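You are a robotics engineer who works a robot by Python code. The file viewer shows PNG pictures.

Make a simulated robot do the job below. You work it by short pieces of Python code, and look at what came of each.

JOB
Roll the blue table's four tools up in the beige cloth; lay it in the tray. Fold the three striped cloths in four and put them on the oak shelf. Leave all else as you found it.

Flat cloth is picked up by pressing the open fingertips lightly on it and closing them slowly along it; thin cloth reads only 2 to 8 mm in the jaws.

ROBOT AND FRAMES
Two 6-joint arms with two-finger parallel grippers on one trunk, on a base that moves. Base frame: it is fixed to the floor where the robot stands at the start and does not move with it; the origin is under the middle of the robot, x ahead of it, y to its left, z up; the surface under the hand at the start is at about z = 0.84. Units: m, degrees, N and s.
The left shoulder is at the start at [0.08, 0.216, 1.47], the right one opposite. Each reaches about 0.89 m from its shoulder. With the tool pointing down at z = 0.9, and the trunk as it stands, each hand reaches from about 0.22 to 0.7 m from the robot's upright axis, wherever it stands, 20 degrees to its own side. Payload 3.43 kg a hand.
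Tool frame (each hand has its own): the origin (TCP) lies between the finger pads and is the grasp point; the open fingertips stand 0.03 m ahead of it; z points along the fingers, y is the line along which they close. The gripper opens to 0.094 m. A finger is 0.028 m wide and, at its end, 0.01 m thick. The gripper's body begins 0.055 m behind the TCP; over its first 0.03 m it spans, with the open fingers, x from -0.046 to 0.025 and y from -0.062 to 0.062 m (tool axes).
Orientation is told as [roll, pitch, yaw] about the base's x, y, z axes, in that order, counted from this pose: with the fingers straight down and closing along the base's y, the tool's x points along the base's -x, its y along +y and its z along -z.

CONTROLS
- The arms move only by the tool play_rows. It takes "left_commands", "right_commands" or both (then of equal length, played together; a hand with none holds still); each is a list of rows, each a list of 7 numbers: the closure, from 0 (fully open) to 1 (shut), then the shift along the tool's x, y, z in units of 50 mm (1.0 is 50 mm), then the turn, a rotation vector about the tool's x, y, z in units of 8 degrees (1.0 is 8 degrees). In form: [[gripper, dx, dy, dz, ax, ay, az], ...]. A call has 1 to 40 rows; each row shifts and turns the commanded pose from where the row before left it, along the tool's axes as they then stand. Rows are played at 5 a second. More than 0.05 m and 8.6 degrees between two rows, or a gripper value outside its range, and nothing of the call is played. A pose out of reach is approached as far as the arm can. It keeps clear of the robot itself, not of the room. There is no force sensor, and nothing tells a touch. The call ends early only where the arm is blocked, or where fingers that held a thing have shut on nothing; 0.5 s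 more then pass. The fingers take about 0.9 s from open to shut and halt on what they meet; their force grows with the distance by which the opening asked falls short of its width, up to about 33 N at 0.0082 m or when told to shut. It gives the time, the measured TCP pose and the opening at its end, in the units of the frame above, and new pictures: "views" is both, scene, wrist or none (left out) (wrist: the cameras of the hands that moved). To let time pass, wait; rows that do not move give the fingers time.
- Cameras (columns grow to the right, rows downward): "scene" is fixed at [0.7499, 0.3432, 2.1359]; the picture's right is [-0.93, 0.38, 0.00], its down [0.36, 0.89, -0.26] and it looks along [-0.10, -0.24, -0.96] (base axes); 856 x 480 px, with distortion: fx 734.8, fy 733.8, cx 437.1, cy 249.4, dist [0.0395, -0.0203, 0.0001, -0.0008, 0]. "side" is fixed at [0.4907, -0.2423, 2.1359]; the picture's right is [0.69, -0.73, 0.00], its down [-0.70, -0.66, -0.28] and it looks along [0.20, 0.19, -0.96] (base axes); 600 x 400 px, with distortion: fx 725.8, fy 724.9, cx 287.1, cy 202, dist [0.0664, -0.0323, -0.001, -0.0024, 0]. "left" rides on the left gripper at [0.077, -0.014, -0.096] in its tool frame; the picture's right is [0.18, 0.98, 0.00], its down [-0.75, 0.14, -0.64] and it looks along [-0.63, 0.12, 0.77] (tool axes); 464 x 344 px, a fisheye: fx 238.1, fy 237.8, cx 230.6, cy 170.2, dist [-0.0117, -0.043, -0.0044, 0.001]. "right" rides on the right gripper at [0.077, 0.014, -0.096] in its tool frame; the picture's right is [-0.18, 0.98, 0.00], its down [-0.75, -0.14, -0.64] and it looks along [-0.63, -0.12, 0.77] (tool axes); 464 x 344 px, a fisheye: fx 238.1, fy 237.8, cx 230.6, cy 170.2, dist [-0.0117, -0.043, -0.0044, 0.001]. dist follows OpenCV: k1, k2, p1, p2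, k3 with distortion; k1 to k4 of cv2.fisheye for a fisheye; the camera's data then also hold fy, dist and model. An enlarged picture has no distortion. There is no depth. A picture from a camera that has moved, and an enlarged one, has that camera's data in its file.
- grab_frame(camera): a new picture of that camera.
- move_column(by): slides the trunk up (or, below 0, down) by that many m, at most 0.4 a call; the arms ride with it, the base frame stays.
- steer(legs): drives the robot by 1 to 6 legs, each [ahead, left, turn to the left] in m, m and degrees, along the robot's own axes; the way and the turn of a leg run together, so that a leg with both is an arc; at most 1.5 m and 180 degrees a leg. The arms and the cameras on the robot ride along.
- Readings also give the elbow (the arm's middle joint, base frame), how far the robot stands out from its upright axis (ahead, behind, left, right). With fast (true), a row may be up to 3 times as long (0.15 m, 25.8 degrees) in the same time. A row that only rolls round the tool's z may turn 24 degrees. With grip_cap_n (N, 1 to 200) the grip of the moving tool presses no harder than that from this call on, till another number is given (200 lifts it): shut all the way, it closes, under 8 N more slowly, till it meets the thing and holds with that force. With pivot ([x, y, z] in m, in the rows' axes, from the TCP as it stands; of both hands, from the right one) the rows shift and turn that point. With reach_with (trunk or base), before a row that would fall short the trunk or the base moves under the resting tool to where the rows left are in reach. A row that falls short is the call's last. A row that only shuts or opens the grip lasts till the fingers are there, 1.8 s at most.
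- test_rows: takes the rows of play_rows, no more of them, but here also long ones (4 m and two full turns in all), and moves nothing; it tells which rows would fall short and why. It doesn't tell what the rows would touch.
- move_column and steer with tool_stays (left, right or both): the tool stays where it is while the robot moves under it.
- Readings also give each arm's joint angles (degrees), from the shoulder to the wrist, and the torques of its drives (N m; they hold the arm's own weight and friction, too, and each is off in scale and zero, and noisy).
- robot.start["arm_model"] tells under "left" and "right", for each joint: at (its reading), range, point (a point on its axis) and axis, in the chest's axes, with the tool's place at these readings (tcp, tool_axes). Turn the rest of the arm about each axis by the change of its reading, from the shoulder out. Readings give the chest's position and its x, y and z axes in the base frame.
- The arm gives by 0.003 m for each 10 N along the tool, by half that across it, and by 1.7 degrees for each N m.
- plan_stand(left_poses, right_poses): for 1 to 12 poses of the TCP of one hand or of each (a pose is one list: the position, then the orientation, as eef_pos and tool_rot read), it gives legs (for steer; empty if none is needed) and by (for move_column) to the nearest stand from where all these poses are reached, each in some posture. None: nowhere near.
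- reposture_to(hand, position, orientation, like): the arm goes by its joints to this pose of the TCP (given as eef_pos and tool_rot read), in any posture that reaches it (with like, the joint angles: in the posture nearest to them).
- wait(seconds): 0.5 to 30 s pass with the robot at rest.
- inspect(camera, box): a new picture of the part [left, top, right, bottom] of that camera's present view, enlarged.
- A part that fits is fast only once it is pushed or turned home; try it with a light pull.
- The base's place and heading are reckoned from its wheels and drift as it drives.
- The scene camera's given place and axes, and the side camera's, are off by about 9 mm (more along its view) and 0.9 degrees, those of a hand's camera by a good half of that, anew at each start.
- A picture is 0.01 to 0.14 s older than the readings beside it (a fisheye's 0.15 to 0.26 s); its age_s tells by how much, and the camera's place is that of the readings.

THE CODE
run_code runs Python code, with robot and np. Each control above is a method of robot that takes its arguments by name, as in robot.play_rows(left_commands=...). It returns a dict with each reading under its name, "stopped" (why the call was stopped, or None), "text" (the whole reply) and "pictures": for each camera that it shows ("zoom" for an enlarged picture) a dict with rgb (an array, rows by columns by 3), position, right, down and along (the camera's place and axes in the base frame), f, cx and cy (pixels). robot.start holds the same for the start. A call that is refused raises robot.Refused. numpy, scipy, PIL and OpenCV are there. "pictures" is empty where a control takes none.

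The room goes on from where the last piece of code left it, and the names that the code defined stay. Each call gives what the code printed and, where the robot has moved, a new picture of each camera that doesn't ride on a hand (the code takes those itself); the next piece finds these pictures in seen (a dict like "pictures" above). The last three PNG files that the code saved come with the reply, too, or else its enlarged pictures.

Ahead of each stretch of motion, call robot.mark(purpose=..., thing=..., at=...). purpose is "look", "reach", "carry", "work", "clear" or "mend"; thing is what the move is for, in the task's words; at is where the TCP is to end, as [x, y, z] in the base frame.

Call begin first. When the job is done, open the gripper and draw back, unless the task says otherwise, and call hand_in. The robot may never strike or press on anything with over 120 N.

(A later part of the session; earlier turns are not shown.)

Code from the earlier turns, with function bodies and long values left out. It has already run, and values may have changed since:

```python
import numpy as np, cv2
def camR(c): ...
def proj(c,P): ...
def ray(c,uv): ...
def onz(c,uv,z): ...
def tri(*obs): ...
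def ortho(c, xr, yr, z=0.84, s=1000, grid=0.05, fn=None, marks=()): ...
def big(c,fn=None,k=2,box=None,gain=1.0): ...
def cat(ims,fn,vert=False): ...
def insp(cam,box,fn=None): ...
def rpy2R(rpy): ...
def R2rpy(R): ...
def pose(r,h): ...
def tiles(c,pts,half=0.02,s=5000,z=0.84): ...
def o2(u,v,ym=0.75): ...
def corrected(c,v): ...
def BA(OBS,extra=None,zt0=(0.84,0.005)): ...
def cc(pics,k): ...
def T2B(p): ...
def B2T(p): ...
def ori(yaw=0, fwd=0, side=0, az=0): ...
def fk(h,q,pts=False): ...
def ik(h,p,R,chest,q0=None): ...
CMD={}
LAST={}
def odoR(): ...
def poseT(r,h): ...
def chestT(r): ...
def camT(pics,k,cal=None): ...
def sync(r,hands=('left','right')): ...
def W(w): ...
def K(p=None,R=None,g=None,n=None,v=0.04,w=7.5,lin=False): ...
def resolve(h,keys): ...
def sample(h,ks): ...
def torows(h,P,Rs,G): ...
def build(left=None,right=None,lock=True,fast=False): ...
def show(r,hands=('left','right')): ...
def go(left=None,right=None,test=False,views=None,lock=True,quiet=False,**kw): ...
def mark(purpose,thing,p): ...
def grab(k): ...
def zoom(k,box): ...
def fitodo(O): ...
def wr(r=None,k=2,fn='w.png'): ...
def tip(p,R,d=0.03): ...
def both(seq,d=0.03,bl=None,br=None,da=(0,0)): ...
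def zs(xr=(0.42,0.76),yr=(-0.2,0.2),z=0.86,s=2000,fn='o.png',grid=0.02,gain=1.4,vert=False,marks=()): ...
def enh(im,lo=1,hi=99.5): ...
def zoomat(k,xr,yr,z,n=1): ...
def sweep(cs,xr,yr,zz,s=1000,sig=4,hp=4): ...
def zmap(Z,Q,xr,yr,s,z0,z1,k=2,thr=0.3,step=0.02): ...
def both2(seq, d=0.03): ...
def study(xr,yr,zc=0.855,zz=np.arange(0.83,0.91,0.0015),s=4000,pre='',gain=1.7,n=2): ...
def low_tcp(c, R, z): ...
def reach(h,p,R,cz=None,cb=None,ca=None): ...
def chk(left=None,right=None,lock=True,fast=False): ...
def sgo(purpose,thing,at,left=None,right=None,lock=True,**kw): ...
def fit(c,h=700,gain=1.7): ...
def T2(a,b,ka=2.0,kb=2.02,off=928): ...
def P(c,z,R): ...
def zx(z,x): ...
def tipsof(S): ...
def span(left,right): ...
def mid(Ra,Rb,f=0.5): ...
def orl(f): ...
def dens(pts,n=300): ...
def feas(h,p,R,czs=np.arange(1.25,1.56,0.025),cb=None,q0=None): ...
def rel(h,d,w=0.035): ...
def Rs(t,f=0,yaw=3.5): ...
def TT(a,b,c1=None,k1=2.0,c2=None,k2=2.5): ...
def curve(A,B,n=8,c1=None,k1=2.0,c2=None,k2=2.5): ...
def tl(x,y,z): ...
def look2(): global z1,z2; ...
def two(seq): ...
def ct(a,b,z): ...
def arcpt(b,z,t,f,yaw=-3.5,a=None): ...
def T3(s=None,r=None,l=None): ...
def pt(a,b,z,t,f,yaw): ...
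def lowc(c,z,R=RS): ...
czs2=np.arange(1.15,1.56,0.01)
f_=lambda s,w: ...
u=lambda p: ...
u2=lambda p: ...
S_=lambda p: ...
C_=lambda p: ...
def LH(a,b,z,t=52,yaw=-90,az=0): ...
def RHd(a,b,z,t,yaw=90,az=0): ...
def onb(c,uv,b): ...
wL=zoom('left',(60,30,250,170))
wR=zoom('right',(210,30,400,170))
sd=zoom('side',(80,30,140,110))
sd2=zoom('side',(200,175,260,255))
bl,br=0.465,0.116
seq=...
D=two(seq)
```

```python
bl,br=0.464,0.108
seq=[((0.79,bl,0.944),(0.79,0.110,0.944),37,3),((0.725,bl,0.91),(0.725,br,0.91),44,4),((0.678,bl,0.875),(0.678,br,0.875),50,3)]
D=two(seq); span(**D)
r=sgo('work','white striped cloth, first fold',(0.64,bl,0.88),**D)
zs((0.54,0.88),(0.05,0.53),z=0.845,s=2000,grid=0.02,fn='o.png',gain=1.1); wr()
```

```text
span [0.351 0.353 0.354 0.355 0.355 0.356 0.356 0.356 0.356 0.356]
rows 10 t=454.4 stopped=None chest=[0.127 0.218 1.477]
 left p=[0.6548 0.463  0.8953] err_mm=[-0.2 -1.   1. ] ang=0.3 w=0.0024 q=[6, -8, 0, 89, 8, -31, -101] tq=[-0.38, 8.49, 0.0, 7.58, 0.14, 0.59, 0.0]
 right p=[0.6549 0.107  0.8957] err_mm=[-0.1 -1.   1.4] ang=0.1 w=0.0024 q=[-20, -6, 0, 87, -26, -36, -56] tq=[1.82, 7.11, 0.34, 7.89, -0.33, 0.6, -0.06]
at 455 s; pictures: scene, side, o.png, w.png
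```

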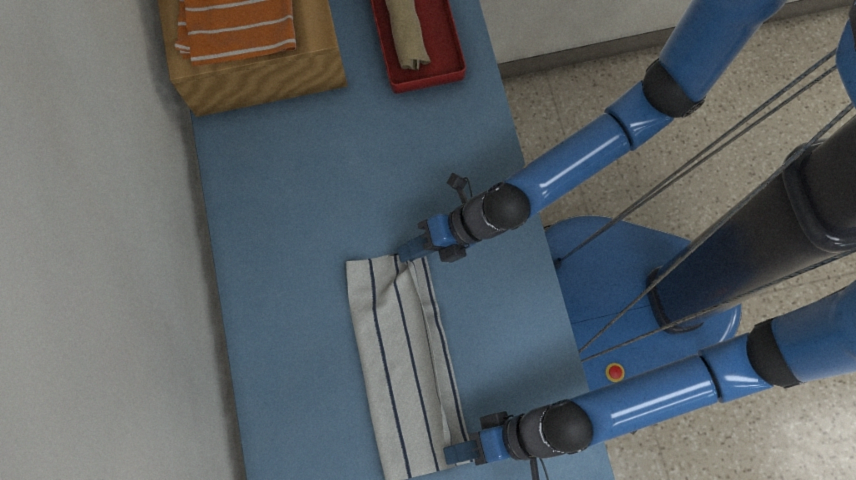

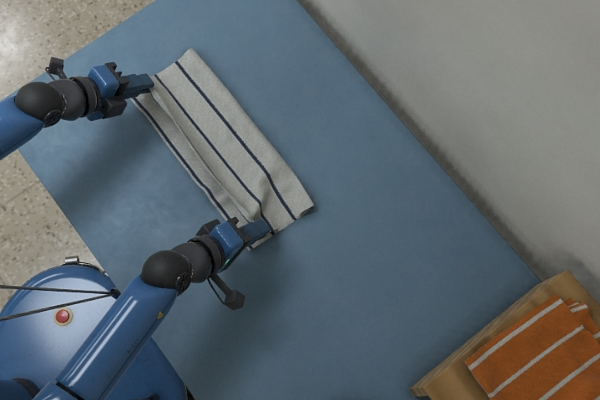

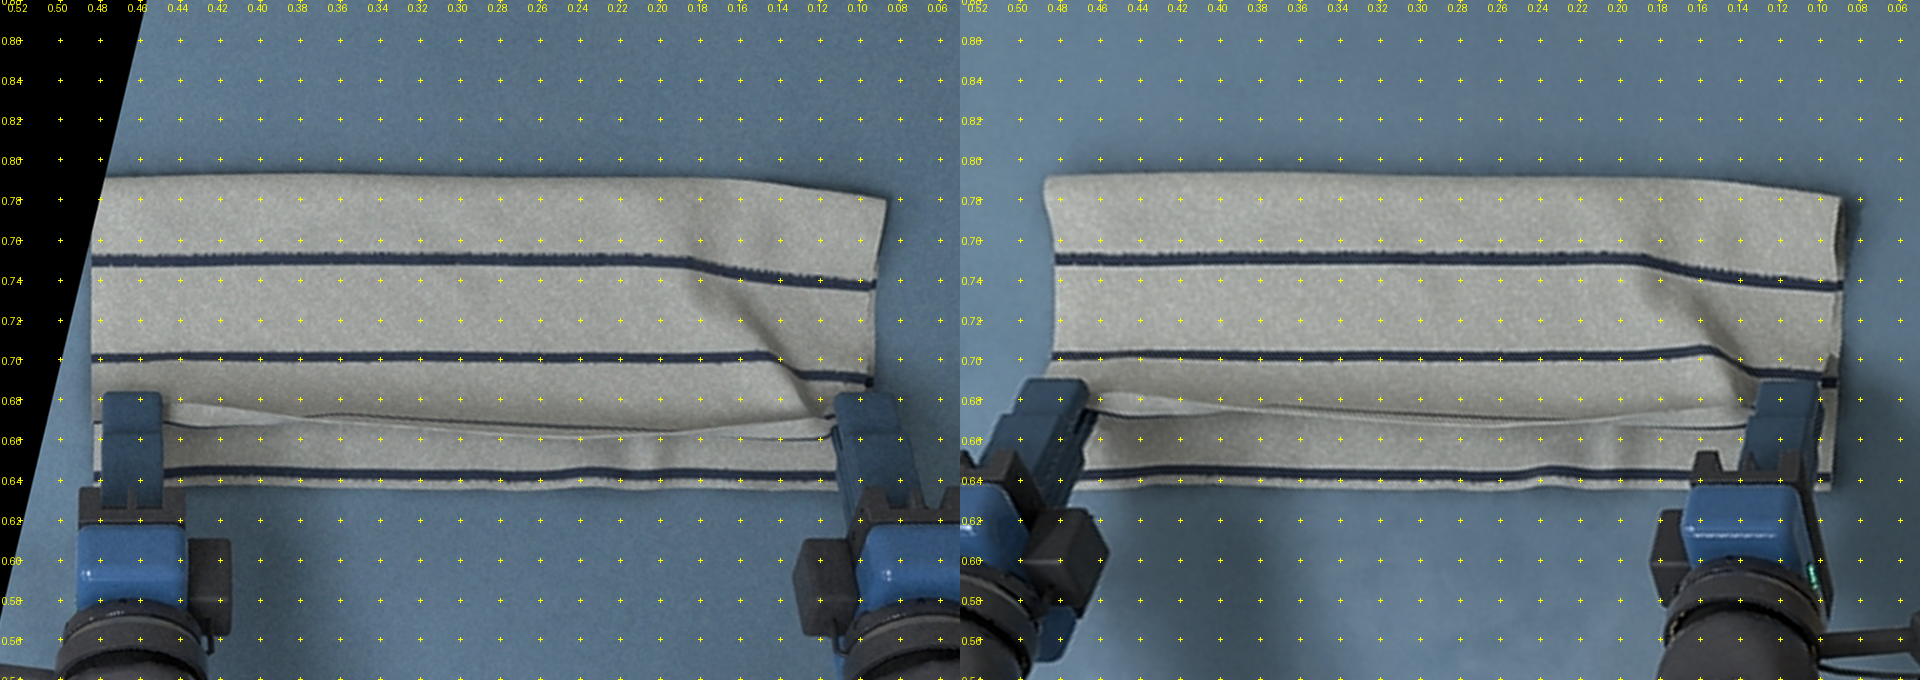

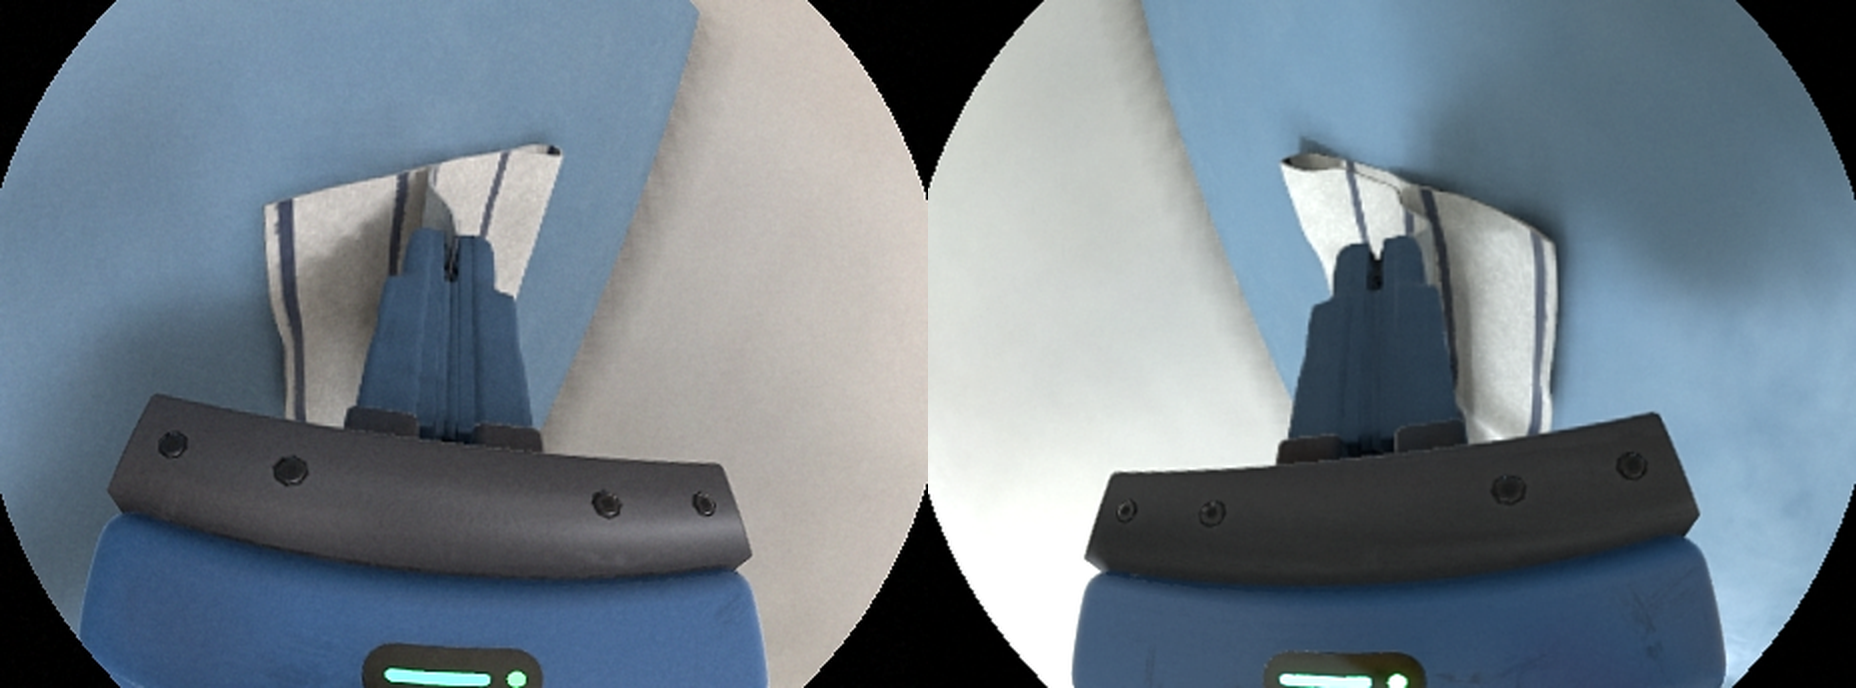

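```python
D=two([((0.662,bl,0.858),(0.666,br,0.858),53,3)])
r=sgo('work','white striped cloth, first fold',(0.64,bl,0.876),**D)
L=rel('left',(-0.04,0.0,0.03),w=0.035); Rr=rel('right',(-0.04,0.0,0.03),w=0.035)
r=sgo('clear','white striped cloth',(0.59,bl,0.92),left=L,right=Rr)
zs((0.56,0.84),(0.05,0.53),z=0.843,s=2000,grid=0.02,fn='o.png',gain=1.1); wr()
```

```text
rows 3 t=455.7 stopped=None chest=[0.127 0.218 1.477]
 left p=[0.6386 0.4631 0.8766] err_mm=[ 0.6 -0.9  0.5] ang=0.4 w=0.0024 q=[6, -10, 0, 86, 13, -23, -106] tq=[0.76, 6.82, 0.23, 7.14, 0.15, 0.62, -0.07]
 right p=[0.6419 0.1066 0.8766] err_mm=[-0.1 -1.4  0.5] ang=0.4 w=0.0024 q=[-21, -7, 0, 83, -35, -29, -45] tq=[1.94, 6.85, 0.24, 7.72, -0.31, 0.38, -0.09]
rows 6 t=458.1 stopped=None chest=[0.126 0.218 1.477]
 left p=[0.6072 0.4626 0.9196] err_mm=[-0.2 -1.4  1.2] ang=0.3 w=0.0344 q=[7, -17, 0, 100, 11, -30, -104] tq=[0.32, 5.32, -0.08, 7.34, 0.12, 0.62, -0.03]
 right p=[0.611  0.1071 0.9194] err_mm=[-0.4 -0.9  1. ] ang=0.1 w=0.0354 q=[-23, -14, 0, 97, -32, -37, -49] tq=[1.31, 5.75, 0.25, 7.76, -0.41, 0.53, -0.04]
at 458 s; pictures: scene, side, o.png, w.png
```

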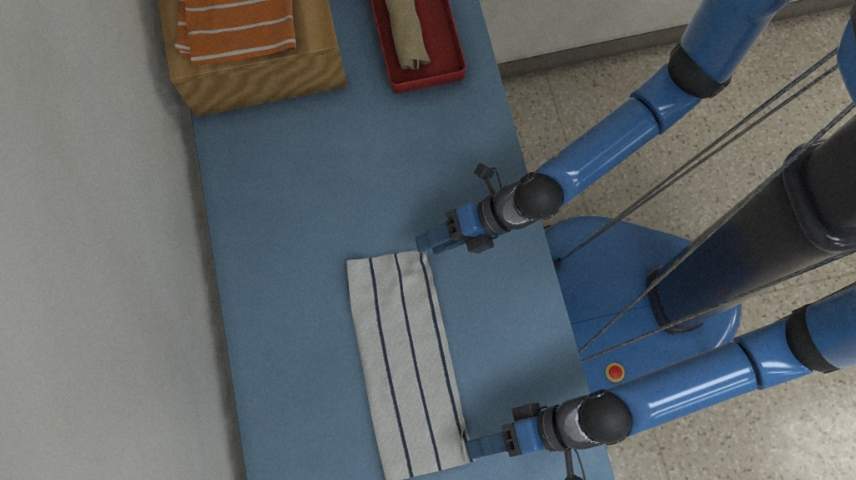

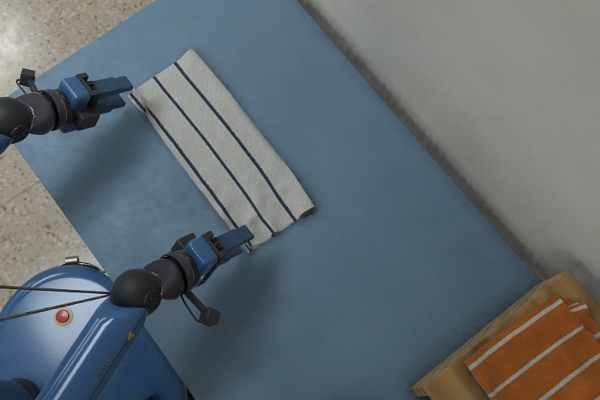

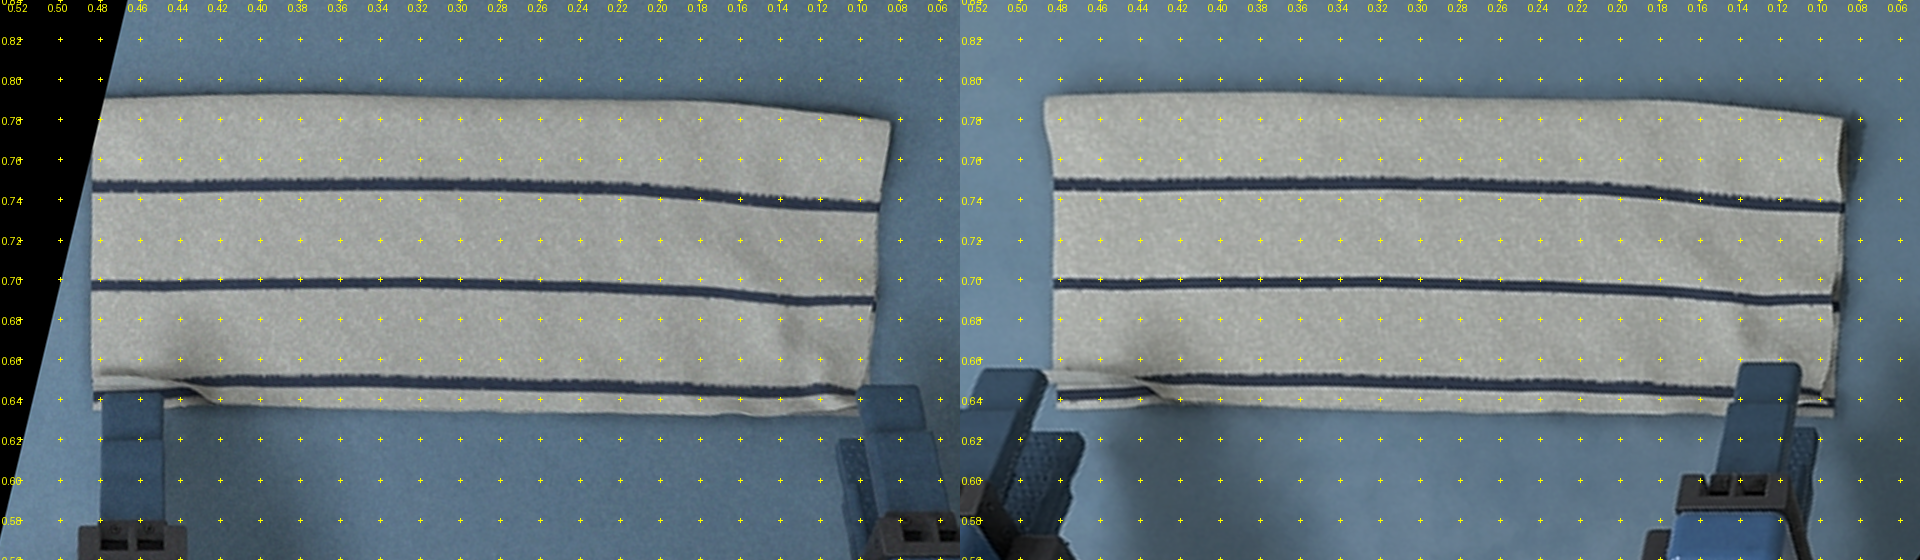

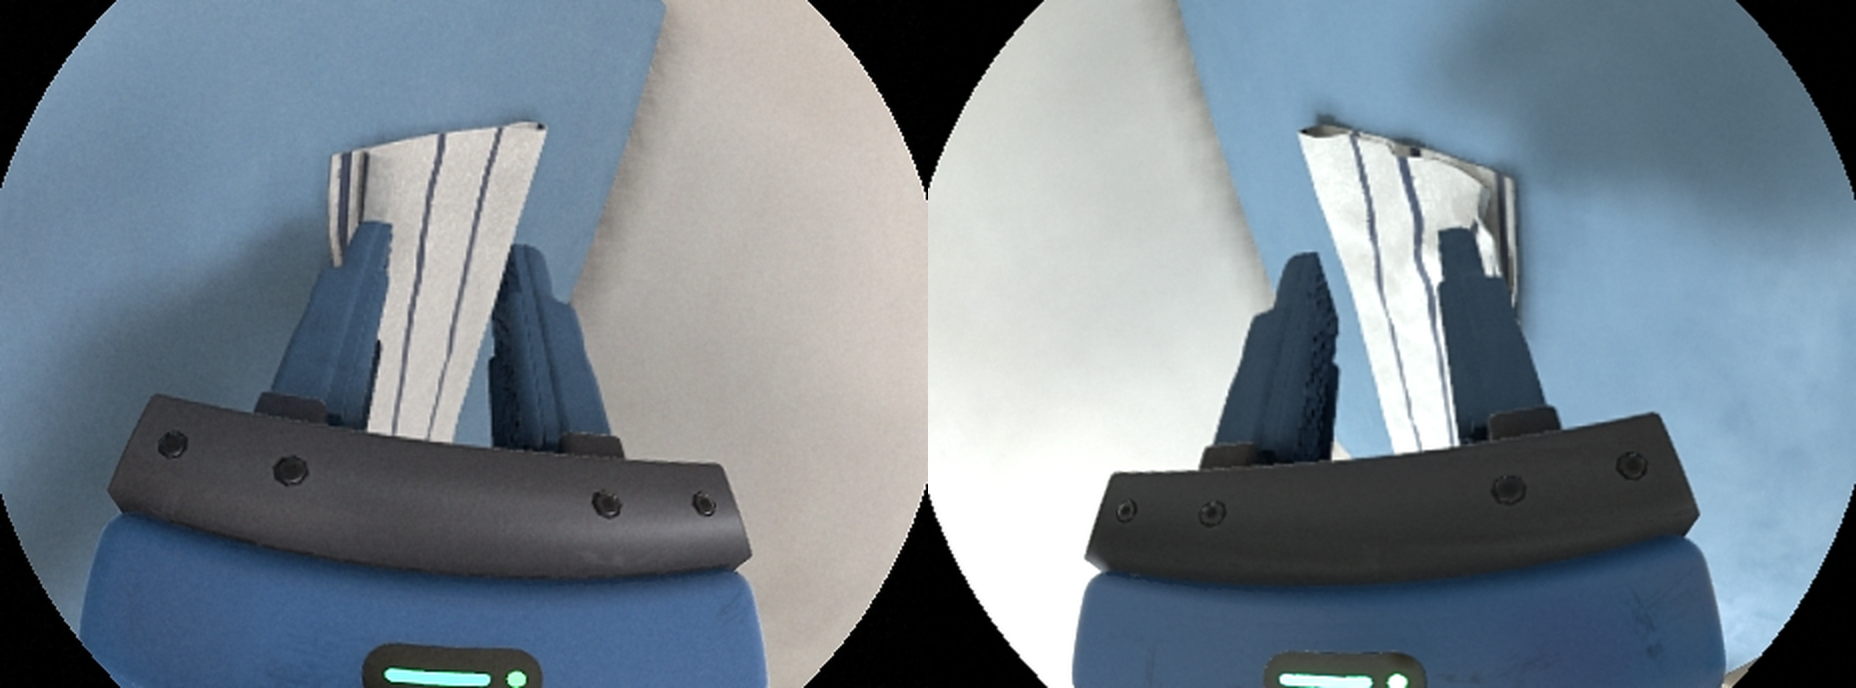

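```python
zs((0.62,0.81),(0.06,0.20),z=0.842,s=4500,grid=0.02,fn='o.png',gain=1.1)
wB=zoom('right',(160,40,320,170)); fit(wB,800,1.0).save('z.png')
for b,z,t,f in ((0.105,0.842,7,0),(0.122,0.842,13,0),(0.105,0.842,7,3),(0.122,0.842,13,3),(0.18,0.92,10,8),(0.18,0.92,10,14),(0.29,0.955,-5,9),(0.29,0.955,-5,16),(0.29,0.955,-5,22),(0.39,0.93,-24,7),(0.39,0.93,-24,16),(0.47,0.862,-38,4),(0.47,0.862,-38,10)):
    print(b,z,t,f,end=' '); feas('left',*pt(0.709,b,z,t,f,0),czs=czs2)
for a,b,z,t,f,yw in ((0.712,0.30,0.842,7,0,0),(0.712,0.34,0.93,20,0,0),(0.712,0.36,1.02,30,0,-5),(0.76,0.1,1.2,55,0,-50),(0.97,-0.36,1.225,66,0,-90),(0.97,-0.44,1.225,66,0,-90),(0.74,-0.40,1.01,54,0,-90)):
    print(t,f,yw,end=' '); feas('right',*pt(a,b,z,t,f,yw),czs=czs2)
```

```text
(464, 464) k=1.724
0.105 0.842 7 0 left [0.709 0.101 0.872] (np.float64(1.21), np.float64(1.36))
0.122 0.842 13 0 left [0.709 0.115 0.871] (np.float64(1.22), np.float64(1.35))
0.105 0.842 7 3 left [0.707 0.101 0.872] (np.float64(1.2), np.float64(1.38))
0.122 0.842 13 3 left [0.707 0.115 0.871] (np.float64(1.22), np.float64(1.37))
0.18 0.92 10 8 left [0.705 0.175 0.949] (np.float64(1.31), np.float64(1.54))
0.18 0.92 10 14 left [0.702 0.175 0.949] (np.float64(1.29), np.float64(1.56))
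0.29 0.955 -5 9 left [0.704 0.293 0.985] (np.float64(1.35), np.float64(1.56))
0.29 0.955 -5 16 left [0.701 0.293 0.984] (np.float64(1.32), np.float64(1.56))
0.29 0.955 -5 22 left [0.698 0.292 0.983] (np.float64(1.29), np.float64(1.56))
0.39 0.93 -24 7 left [0.705 0.402 0.957] (np.float64(1.33), np.float64(1.56))
0.39 0.93 -24 16 left [0.701 0.402 0.956] (np.float64(1.28), np.float64(1.56))
0.47 0.862 -38 4 left [0.707 0.488 0.886] (np.float64(1.28), np.float64(1.49))
0.47 0.862 -38 10 left [0.704 0.488 0.885] (np.float64(1.25), np.float64(1.51))
7 0 0 right [0.712 0.296 0.872] (np.float64(1.21), np.float64(1.44))
20 0 0 right [0.712 0.33  0.958] (np.float64(1.24), np.float64(1.53))
30 0 -5 right [0.711 0.345 1.046] (np.float64(1.26), np.float64(1.56))
55 0 -50 right [0.741 0.084 1.217] (np.float64(1.26), np.float64(1.56))
66 0 -90 right [ 0.943 -0.36   1.237] (np.float64(1.15), np.float64(1.5))
66 0 -90 right [ 0.943 -0.44   1.237] None
54 0 -90 right [ 0.716 -0.4    1.028] (np.float64(1.15), np.float64(1.56))
at 458 s; pictures: o.png, z.png
```

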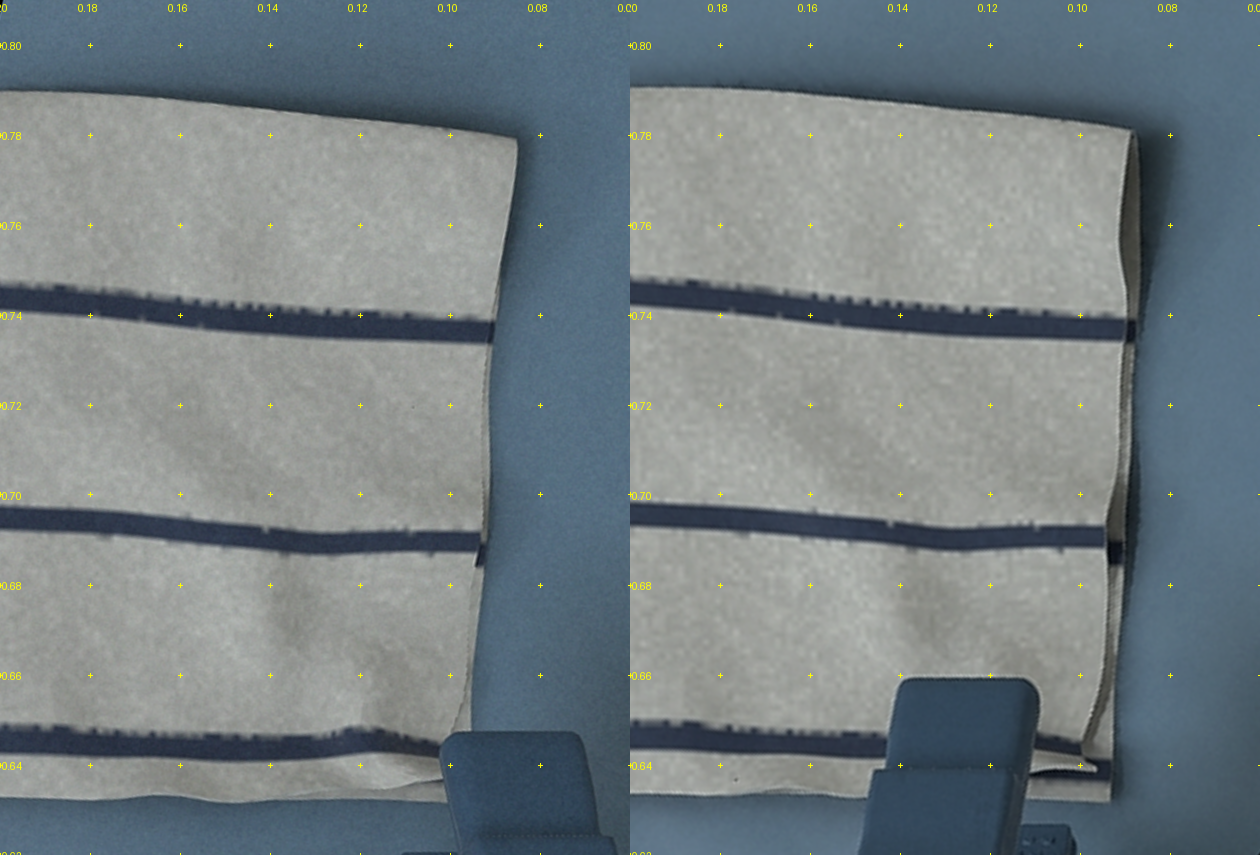

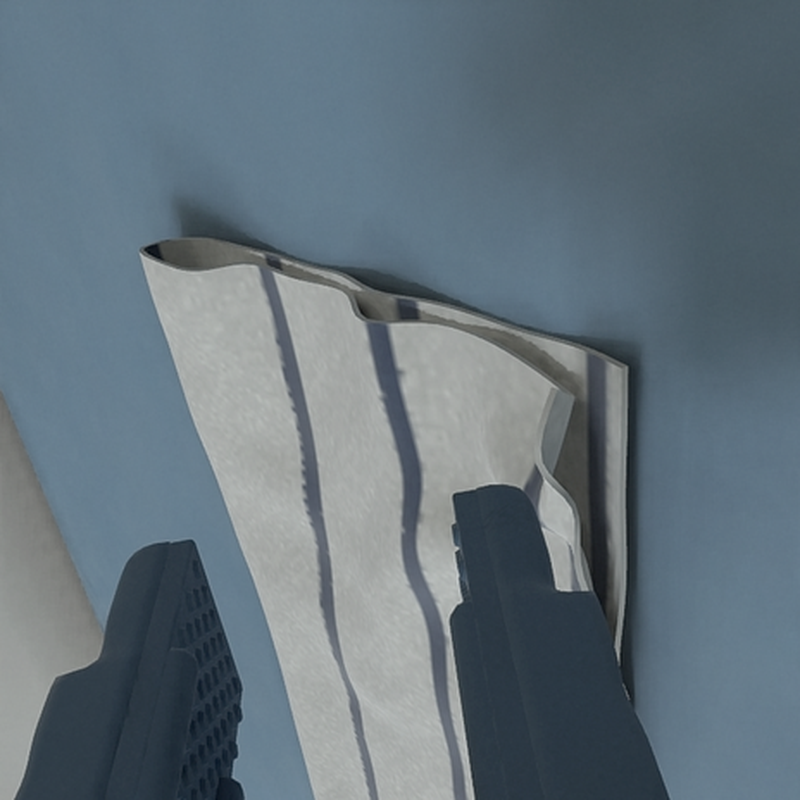

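```python
RE=Rs(4,1,-3)
L=[K((0.63,0.40,0.99),ori(-65,35),n=5),K((0.68,0.22,1.04),ori(-20,10),n=8),K((0.705,0.10,1.04),RE,n=5)]
Rr=[K((0.585,0.06,1.0),ori(72,42),n=5),K((0.58,-0.05,1.09),ori(30,34),n=8),K((0.58,-0.10,1.12),ori(10,33),n=5)]
r=sgo('reach','white striped cloth, right end',pt(0.708,0.104,0.842,4,1,-3)[0],left=L,right=Rr,lock=False)
r=robot.move_column(by=-0.13); sync(r); show(r)
cE=np.array([0.708,0.0865+0.0172]); uy=np.array([0.052,0.9986])
r=go(left=[K(*pt(*cE,0.856,4,1,-3),n=3)])
wB=zoom('left',(150,40,310,190))
p,R=poseT(LAST['r'],'left'); p=p+0.03*R[:,2]
mk=[(p+sx*0.014*R[:,0]+sy*(0.0172+k)*R[:,1])[:2] for sx in (-1,1) for sy in (-1,1) for k in (0,0.01)]
cat([fit(wB,700,1.1),ortho(wB,(0.66,0.76),(0.06,0.16),z=0.842,s=6000,grid=0.01,marks=mk)],'z.png')
```

```text
rows 18 t=462.2 stopped=None chest=[0.127 0.219 1.477]
 left p=[0.7048 0.0992 1.0414] err_mm=[-0.2 -0.8  1.4] ang=0.1 w=0.0344 q=[-35, 46, 0, 50, -4, -97, 32] tq=[0.15, 25.04, -0.02, 7.07, 0.09, -0.06, -0.05]
 right p=[ 0.5796 -0.1006  1.1207] err_mm=[-0.4 -0.6  0.7] ang=0.2 w=0.0354 q=[22, -3, 0, 134, 12, -99, -26] tq=[1.06, 6.85, 0.37, 6.73, 0.11, 0.34, 0.0]
t=464.4 stopped=None chest=[0.127 0.218 1.348]
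 left p=[0.7054 0.099  0.9121] err_mm=[0. 0. 0.] ang=0.0 w=0.0344 q=[-35, 46, 0, 50, -4, -97, 32] tq=[0.11, 25.22, -0.2, 6.6, 0.0, -0.06, -0.04]
 right p=[ 0.58   -0.1007  0.991 ] err_mm=[0. 0. 0.] ang=0.0 w=0.0354 q=[22, -3, 0, 134, 12, -99, -26] tq=[1.5, 6.8, 0.36, 6.37, 0.17, 0.49, -0.06]
rows 3 t=465.3 stopped=None chest=[0.127 0.218 1.348]
 left p=[0.7066 0.1017 0.8856] err_mm=[-0.7  0.  -0.3] ang=0.1 w=0.0344 q=[-35, 46, 0, 45, -4, -92, 32] tq=[0.21, 25.12, 0.17, 6.45, -0.07, -0.02, -0.09]
(464, 464) k=1.509
at 465 s; pictures: scene, side, z.png
```

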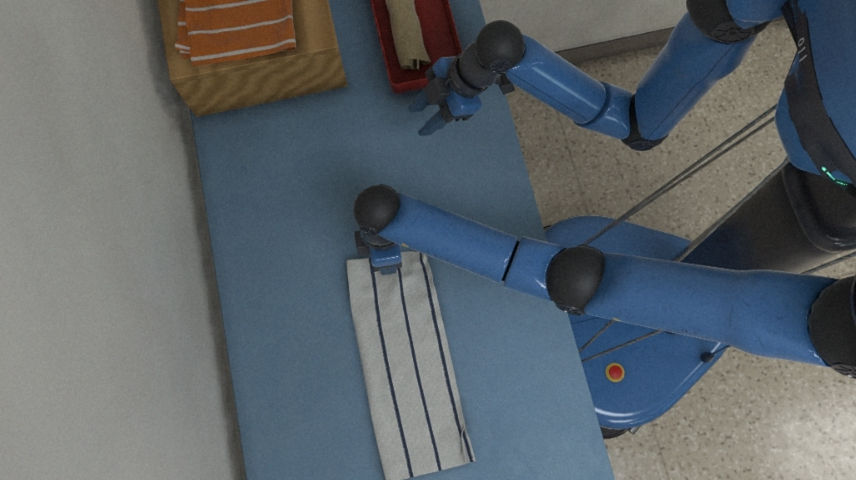

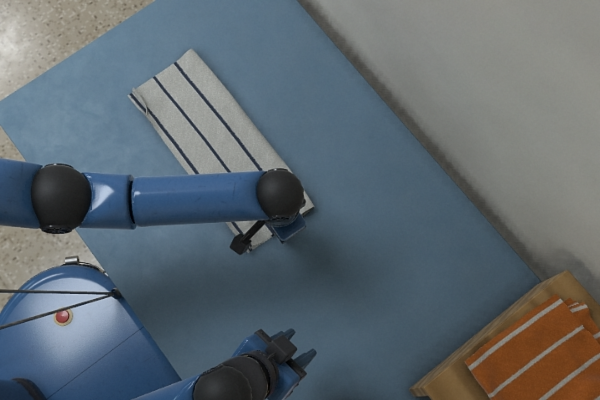

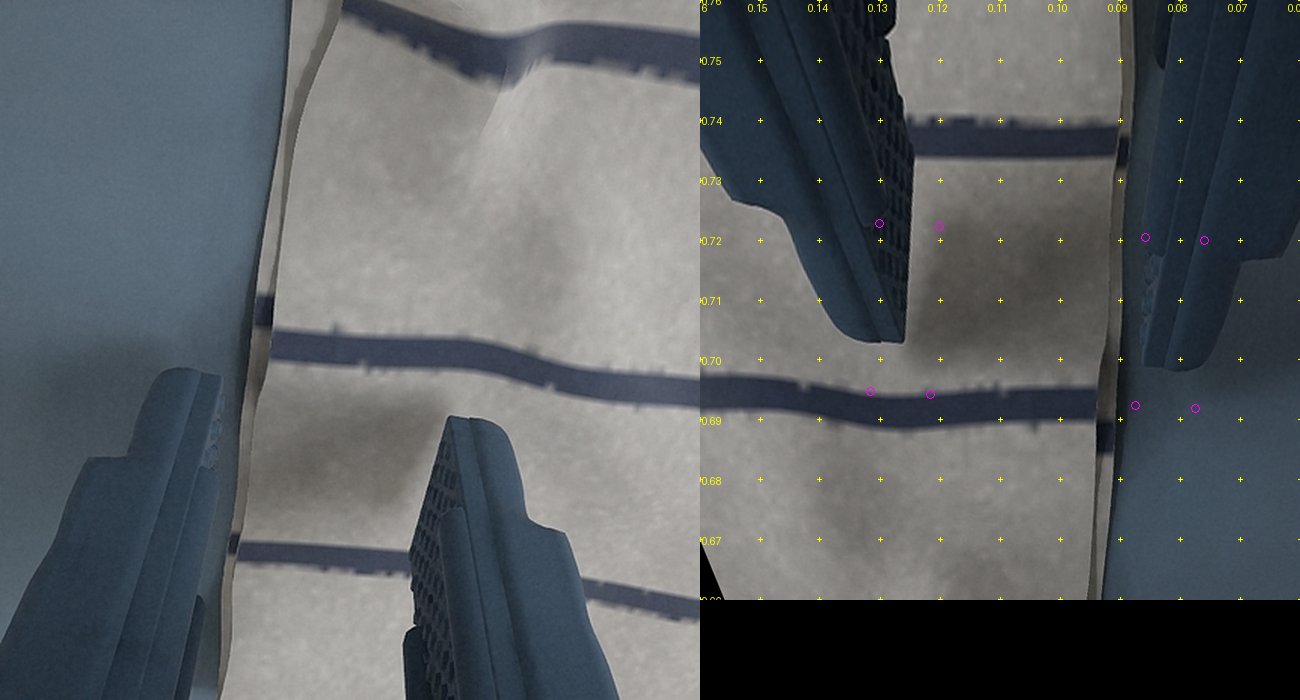

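```python
cE2=cE-0.0007*uy
r=sgo('reach','white striped cloth, right end',pt(*(cE2+0.015*uy),0.840,11,1,-3)[0],left=[K(*pt(*cE2,0.839,3.9,1,-3),n=3,lin=True),K(n=1)])
dz=poseT(r,'left')[0][2]-CMD['left'][0][2]
wA=zoom('left',(150,40,310,190))
def closing(c,u_,w0,z0,z1,yaw,f,D,sgn=1,wend=0.005,n=9,tmax=11):
    out=[]
    for i in range(1,n+2):
        wc=w0*max(0,1-i/n); wa=max(wend,min(w0,w0*(1-(i-0.7)/n)))
        t=min(tmax,np.degrees(np.arcsin(min(0.9,D/(wa+0.006)))))
        out.append(K(*pt(*(c+(w0-wa)/2*u_),z0+(z1-z0)*(w0-wa)/(w0-wend),sgn*t,f,yaw),g=(W(wc) if wc>0 else 1),n=1,lin=True))
    return out+[K(n=1)]
Lc=closing(cE2,uy,0.0344,0.839,0.8397,-3,1,0.0028)
print(dz,chk(Lc))
if 0.0012<dz<0.0055: r=go(left=Lc)
wB=zoom('left',(150,40,310,190))
cat([fit(wA,700,1.2),fit(wB,700,1.2)],'z.png'); wr()
```

```text
rows 4 t=466.3 stopped=None chest=[0.125 0.219 1.348]
 left p=[0.7069 0.1017 0.8723] err_mm=[-0.4  0.7  3.4] ang=0.3 w=0.0342 q=[-35, 47, 0, 41, -4, -89, 32] tq=[0.15, 21.85, 0.0, 5.11, 0.13, 0.08, -0.07]
0.0033740301993736566 True
rows 11 t=468.5 stopped=None chest=[0.126 0.218 1.348]
 left p=[0.7081 0.11   0.8729] err_mm=[ 0.2 -2.   3.8] ang=0.4 w=0.0026 q=[-36, 50, 0, 34, -10, -89, 34] tq=[0.93, 19.16, 0.17, 3.74, -0.18, -0.32, -0.07]
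(464, 464) k=1.509
(464, 464) k=1.509
at 469 s; pictures: scene, side, z.png, w.png
```

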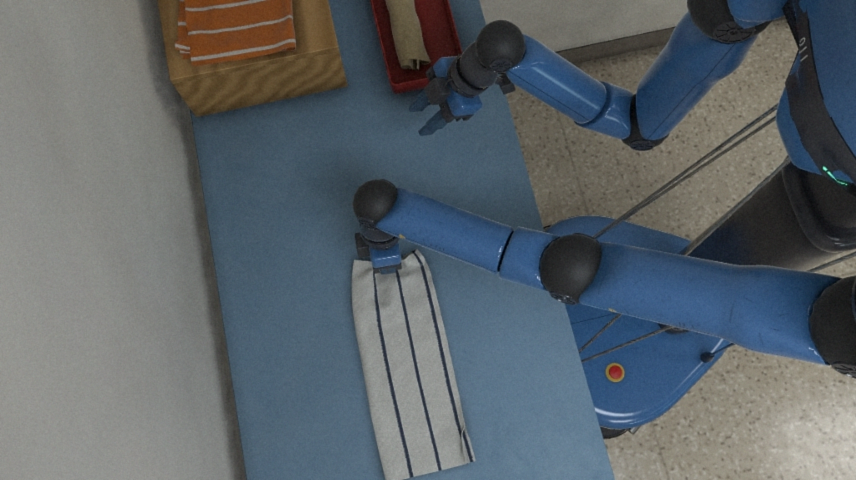

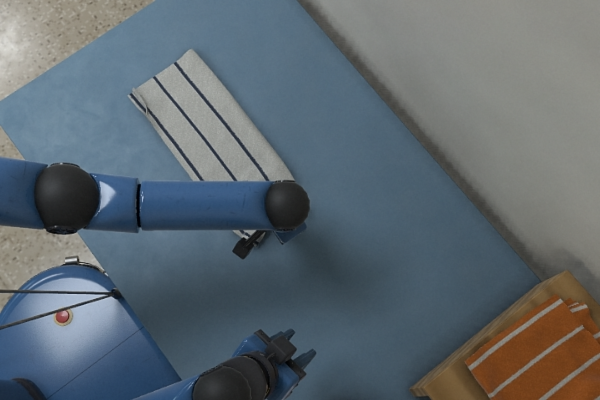

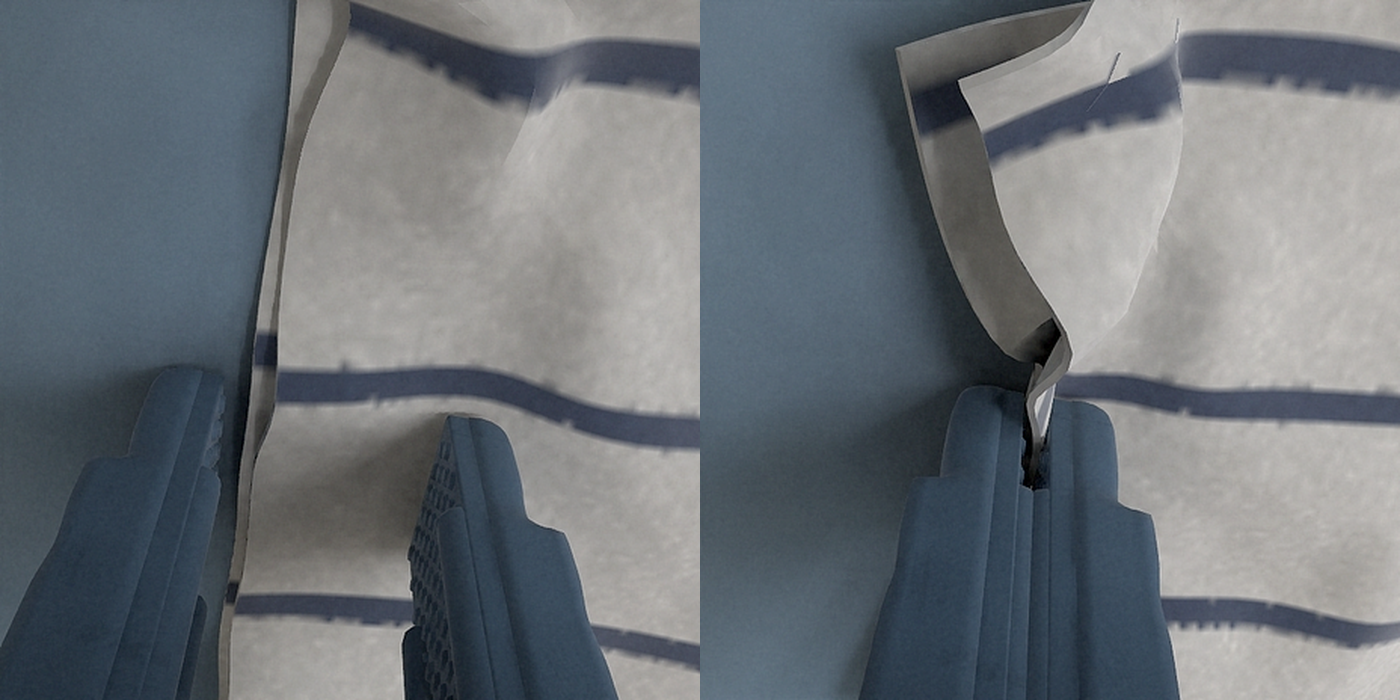

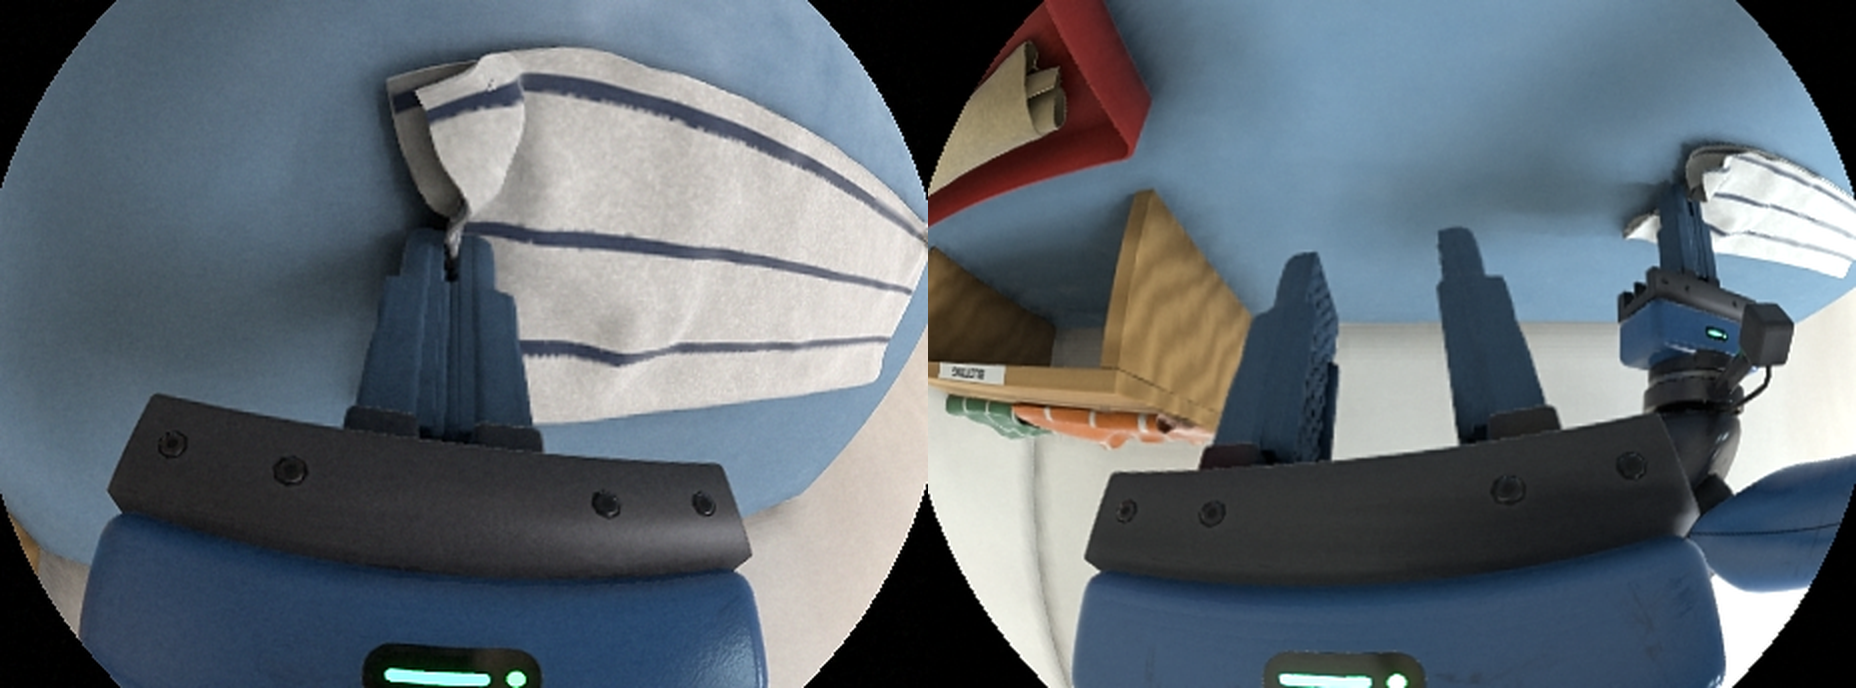

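```python
r=sgo('work','white striped cloth, second fold',pt(0.713,0.462,0.862,-38,4,0)[0],left=[K(*pt(0.709,0.122,0.865,10,3,-3),n=2),K(*pt(0.709,0.135,0.888,10,6,-2),n=2)])
wB=zoom('left',(130,20,330,190)); wR=zoom('right',(325,50,435,160))
cat([fit(wB,800,1.2),fit(wR,800,1.0)],'z.png')
```

```text
rows 4 t=469.9 stopped=None chest=[0.127 0.218 1.348]
 left p=[0.7048 0.1306 0.917 ] err_mm=[-0.9  0.6 -0.4] ang=0.0 w=0.0026 q=[-36, 41, 0, 60, -12, -101, 31] tq=[-0.69, 24.89, 0.14, 6.59, -0.32, -0.07, 0.02]
(464, 464) k=1.724
(464, 464) k=1.724
at 470 s; pictures: scene, side, z.png
```

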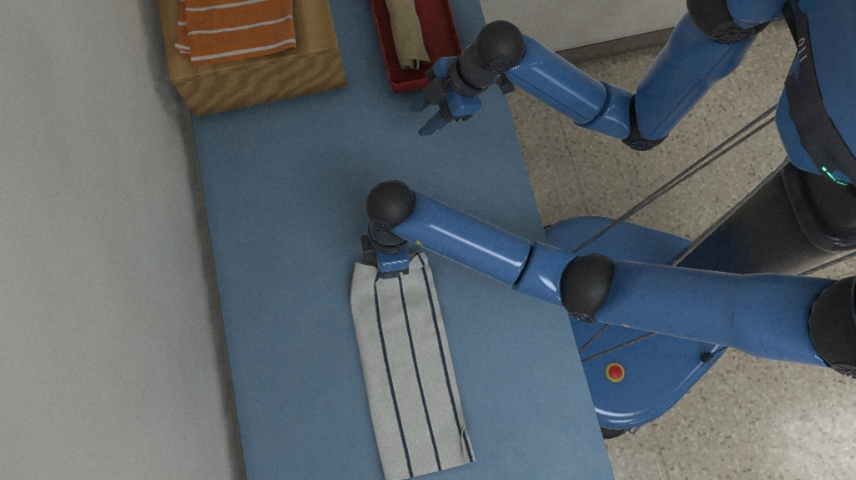

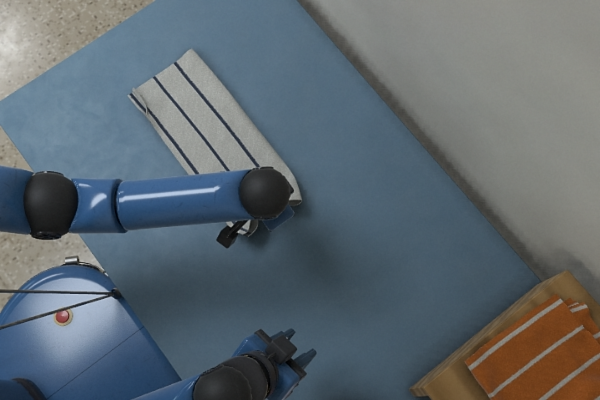

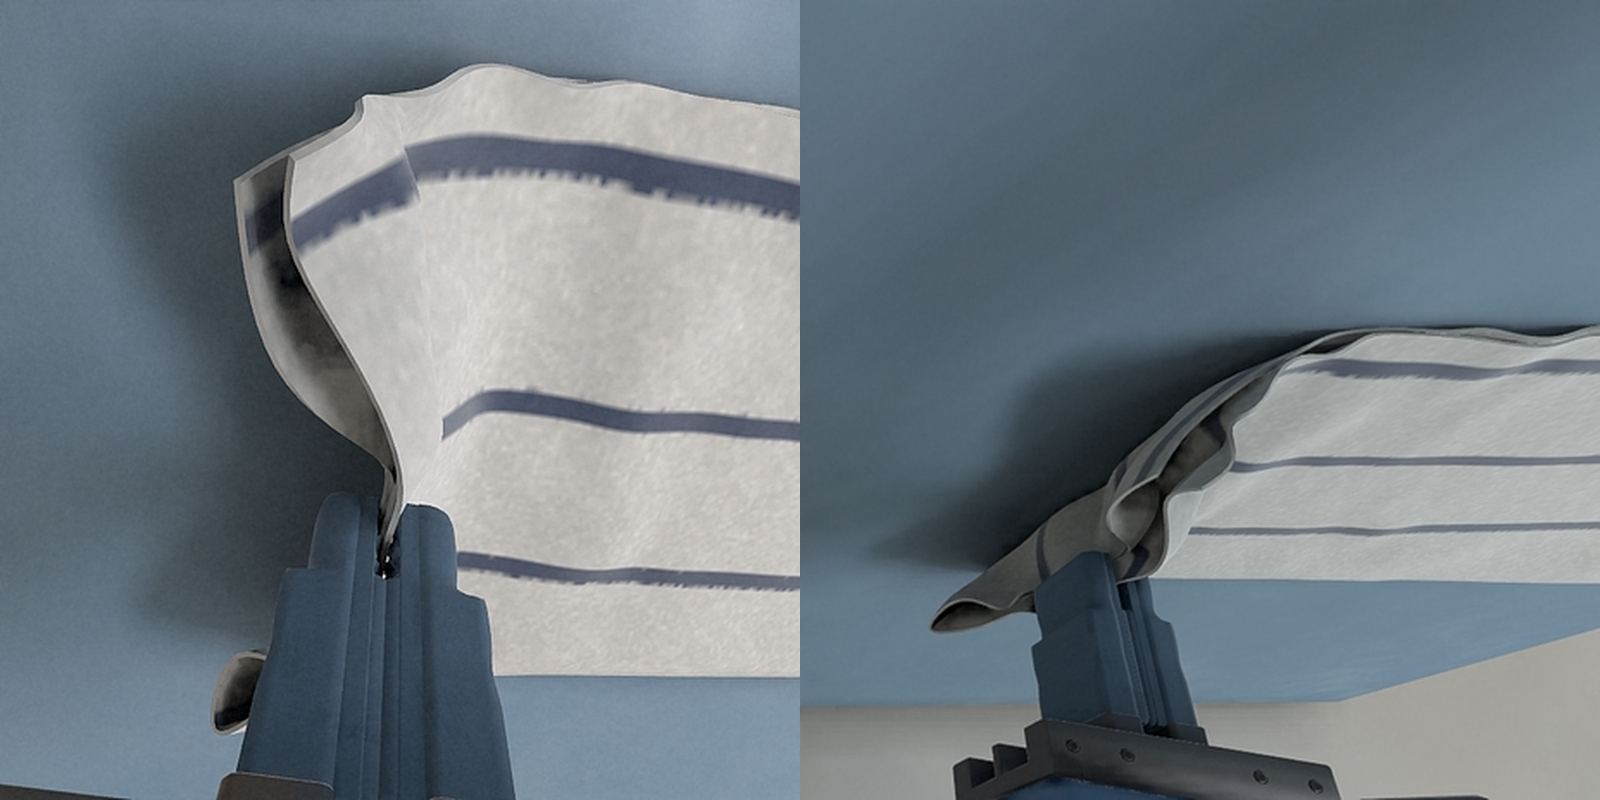

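```python
L=[K(*pt(0.709,0.18,0.928,7,10,-1),n=3),K(*pt(0.71,0.29,0.960,-8,13,0),n=6),K(*pt(0.711,0.385,0.935,-26,9,0),n=5),K(*pt(0.711,0.438,0.89,-36,5,0),n=4)]
r=sgo('work','white striped cloth, second fold',pt(0.711,0.457,0.862,-40,4,0)[0],left=L)
zs((0.60,0.82),(0.24,0.52),z=0.846,s=3000,grid=0.02,fn='o.png',gain=1.1); wr()
```

```text
rows 18 t=473.9 stopped=None chest=[0.127 0.219 1.348]
 left p=[0.7068 0.4564 0.9142] err_mm=[-1.6  0.9  0. ] ang=0.2 w=0.0024 q=[16, 25, 0, 80, 38, -106, -4] tq=[-0.31, 18.88, 0.02, 6.7, 0.84, -0.04, 0.05]
at 474 s; pictures: scene, side, o.png, w.png
```

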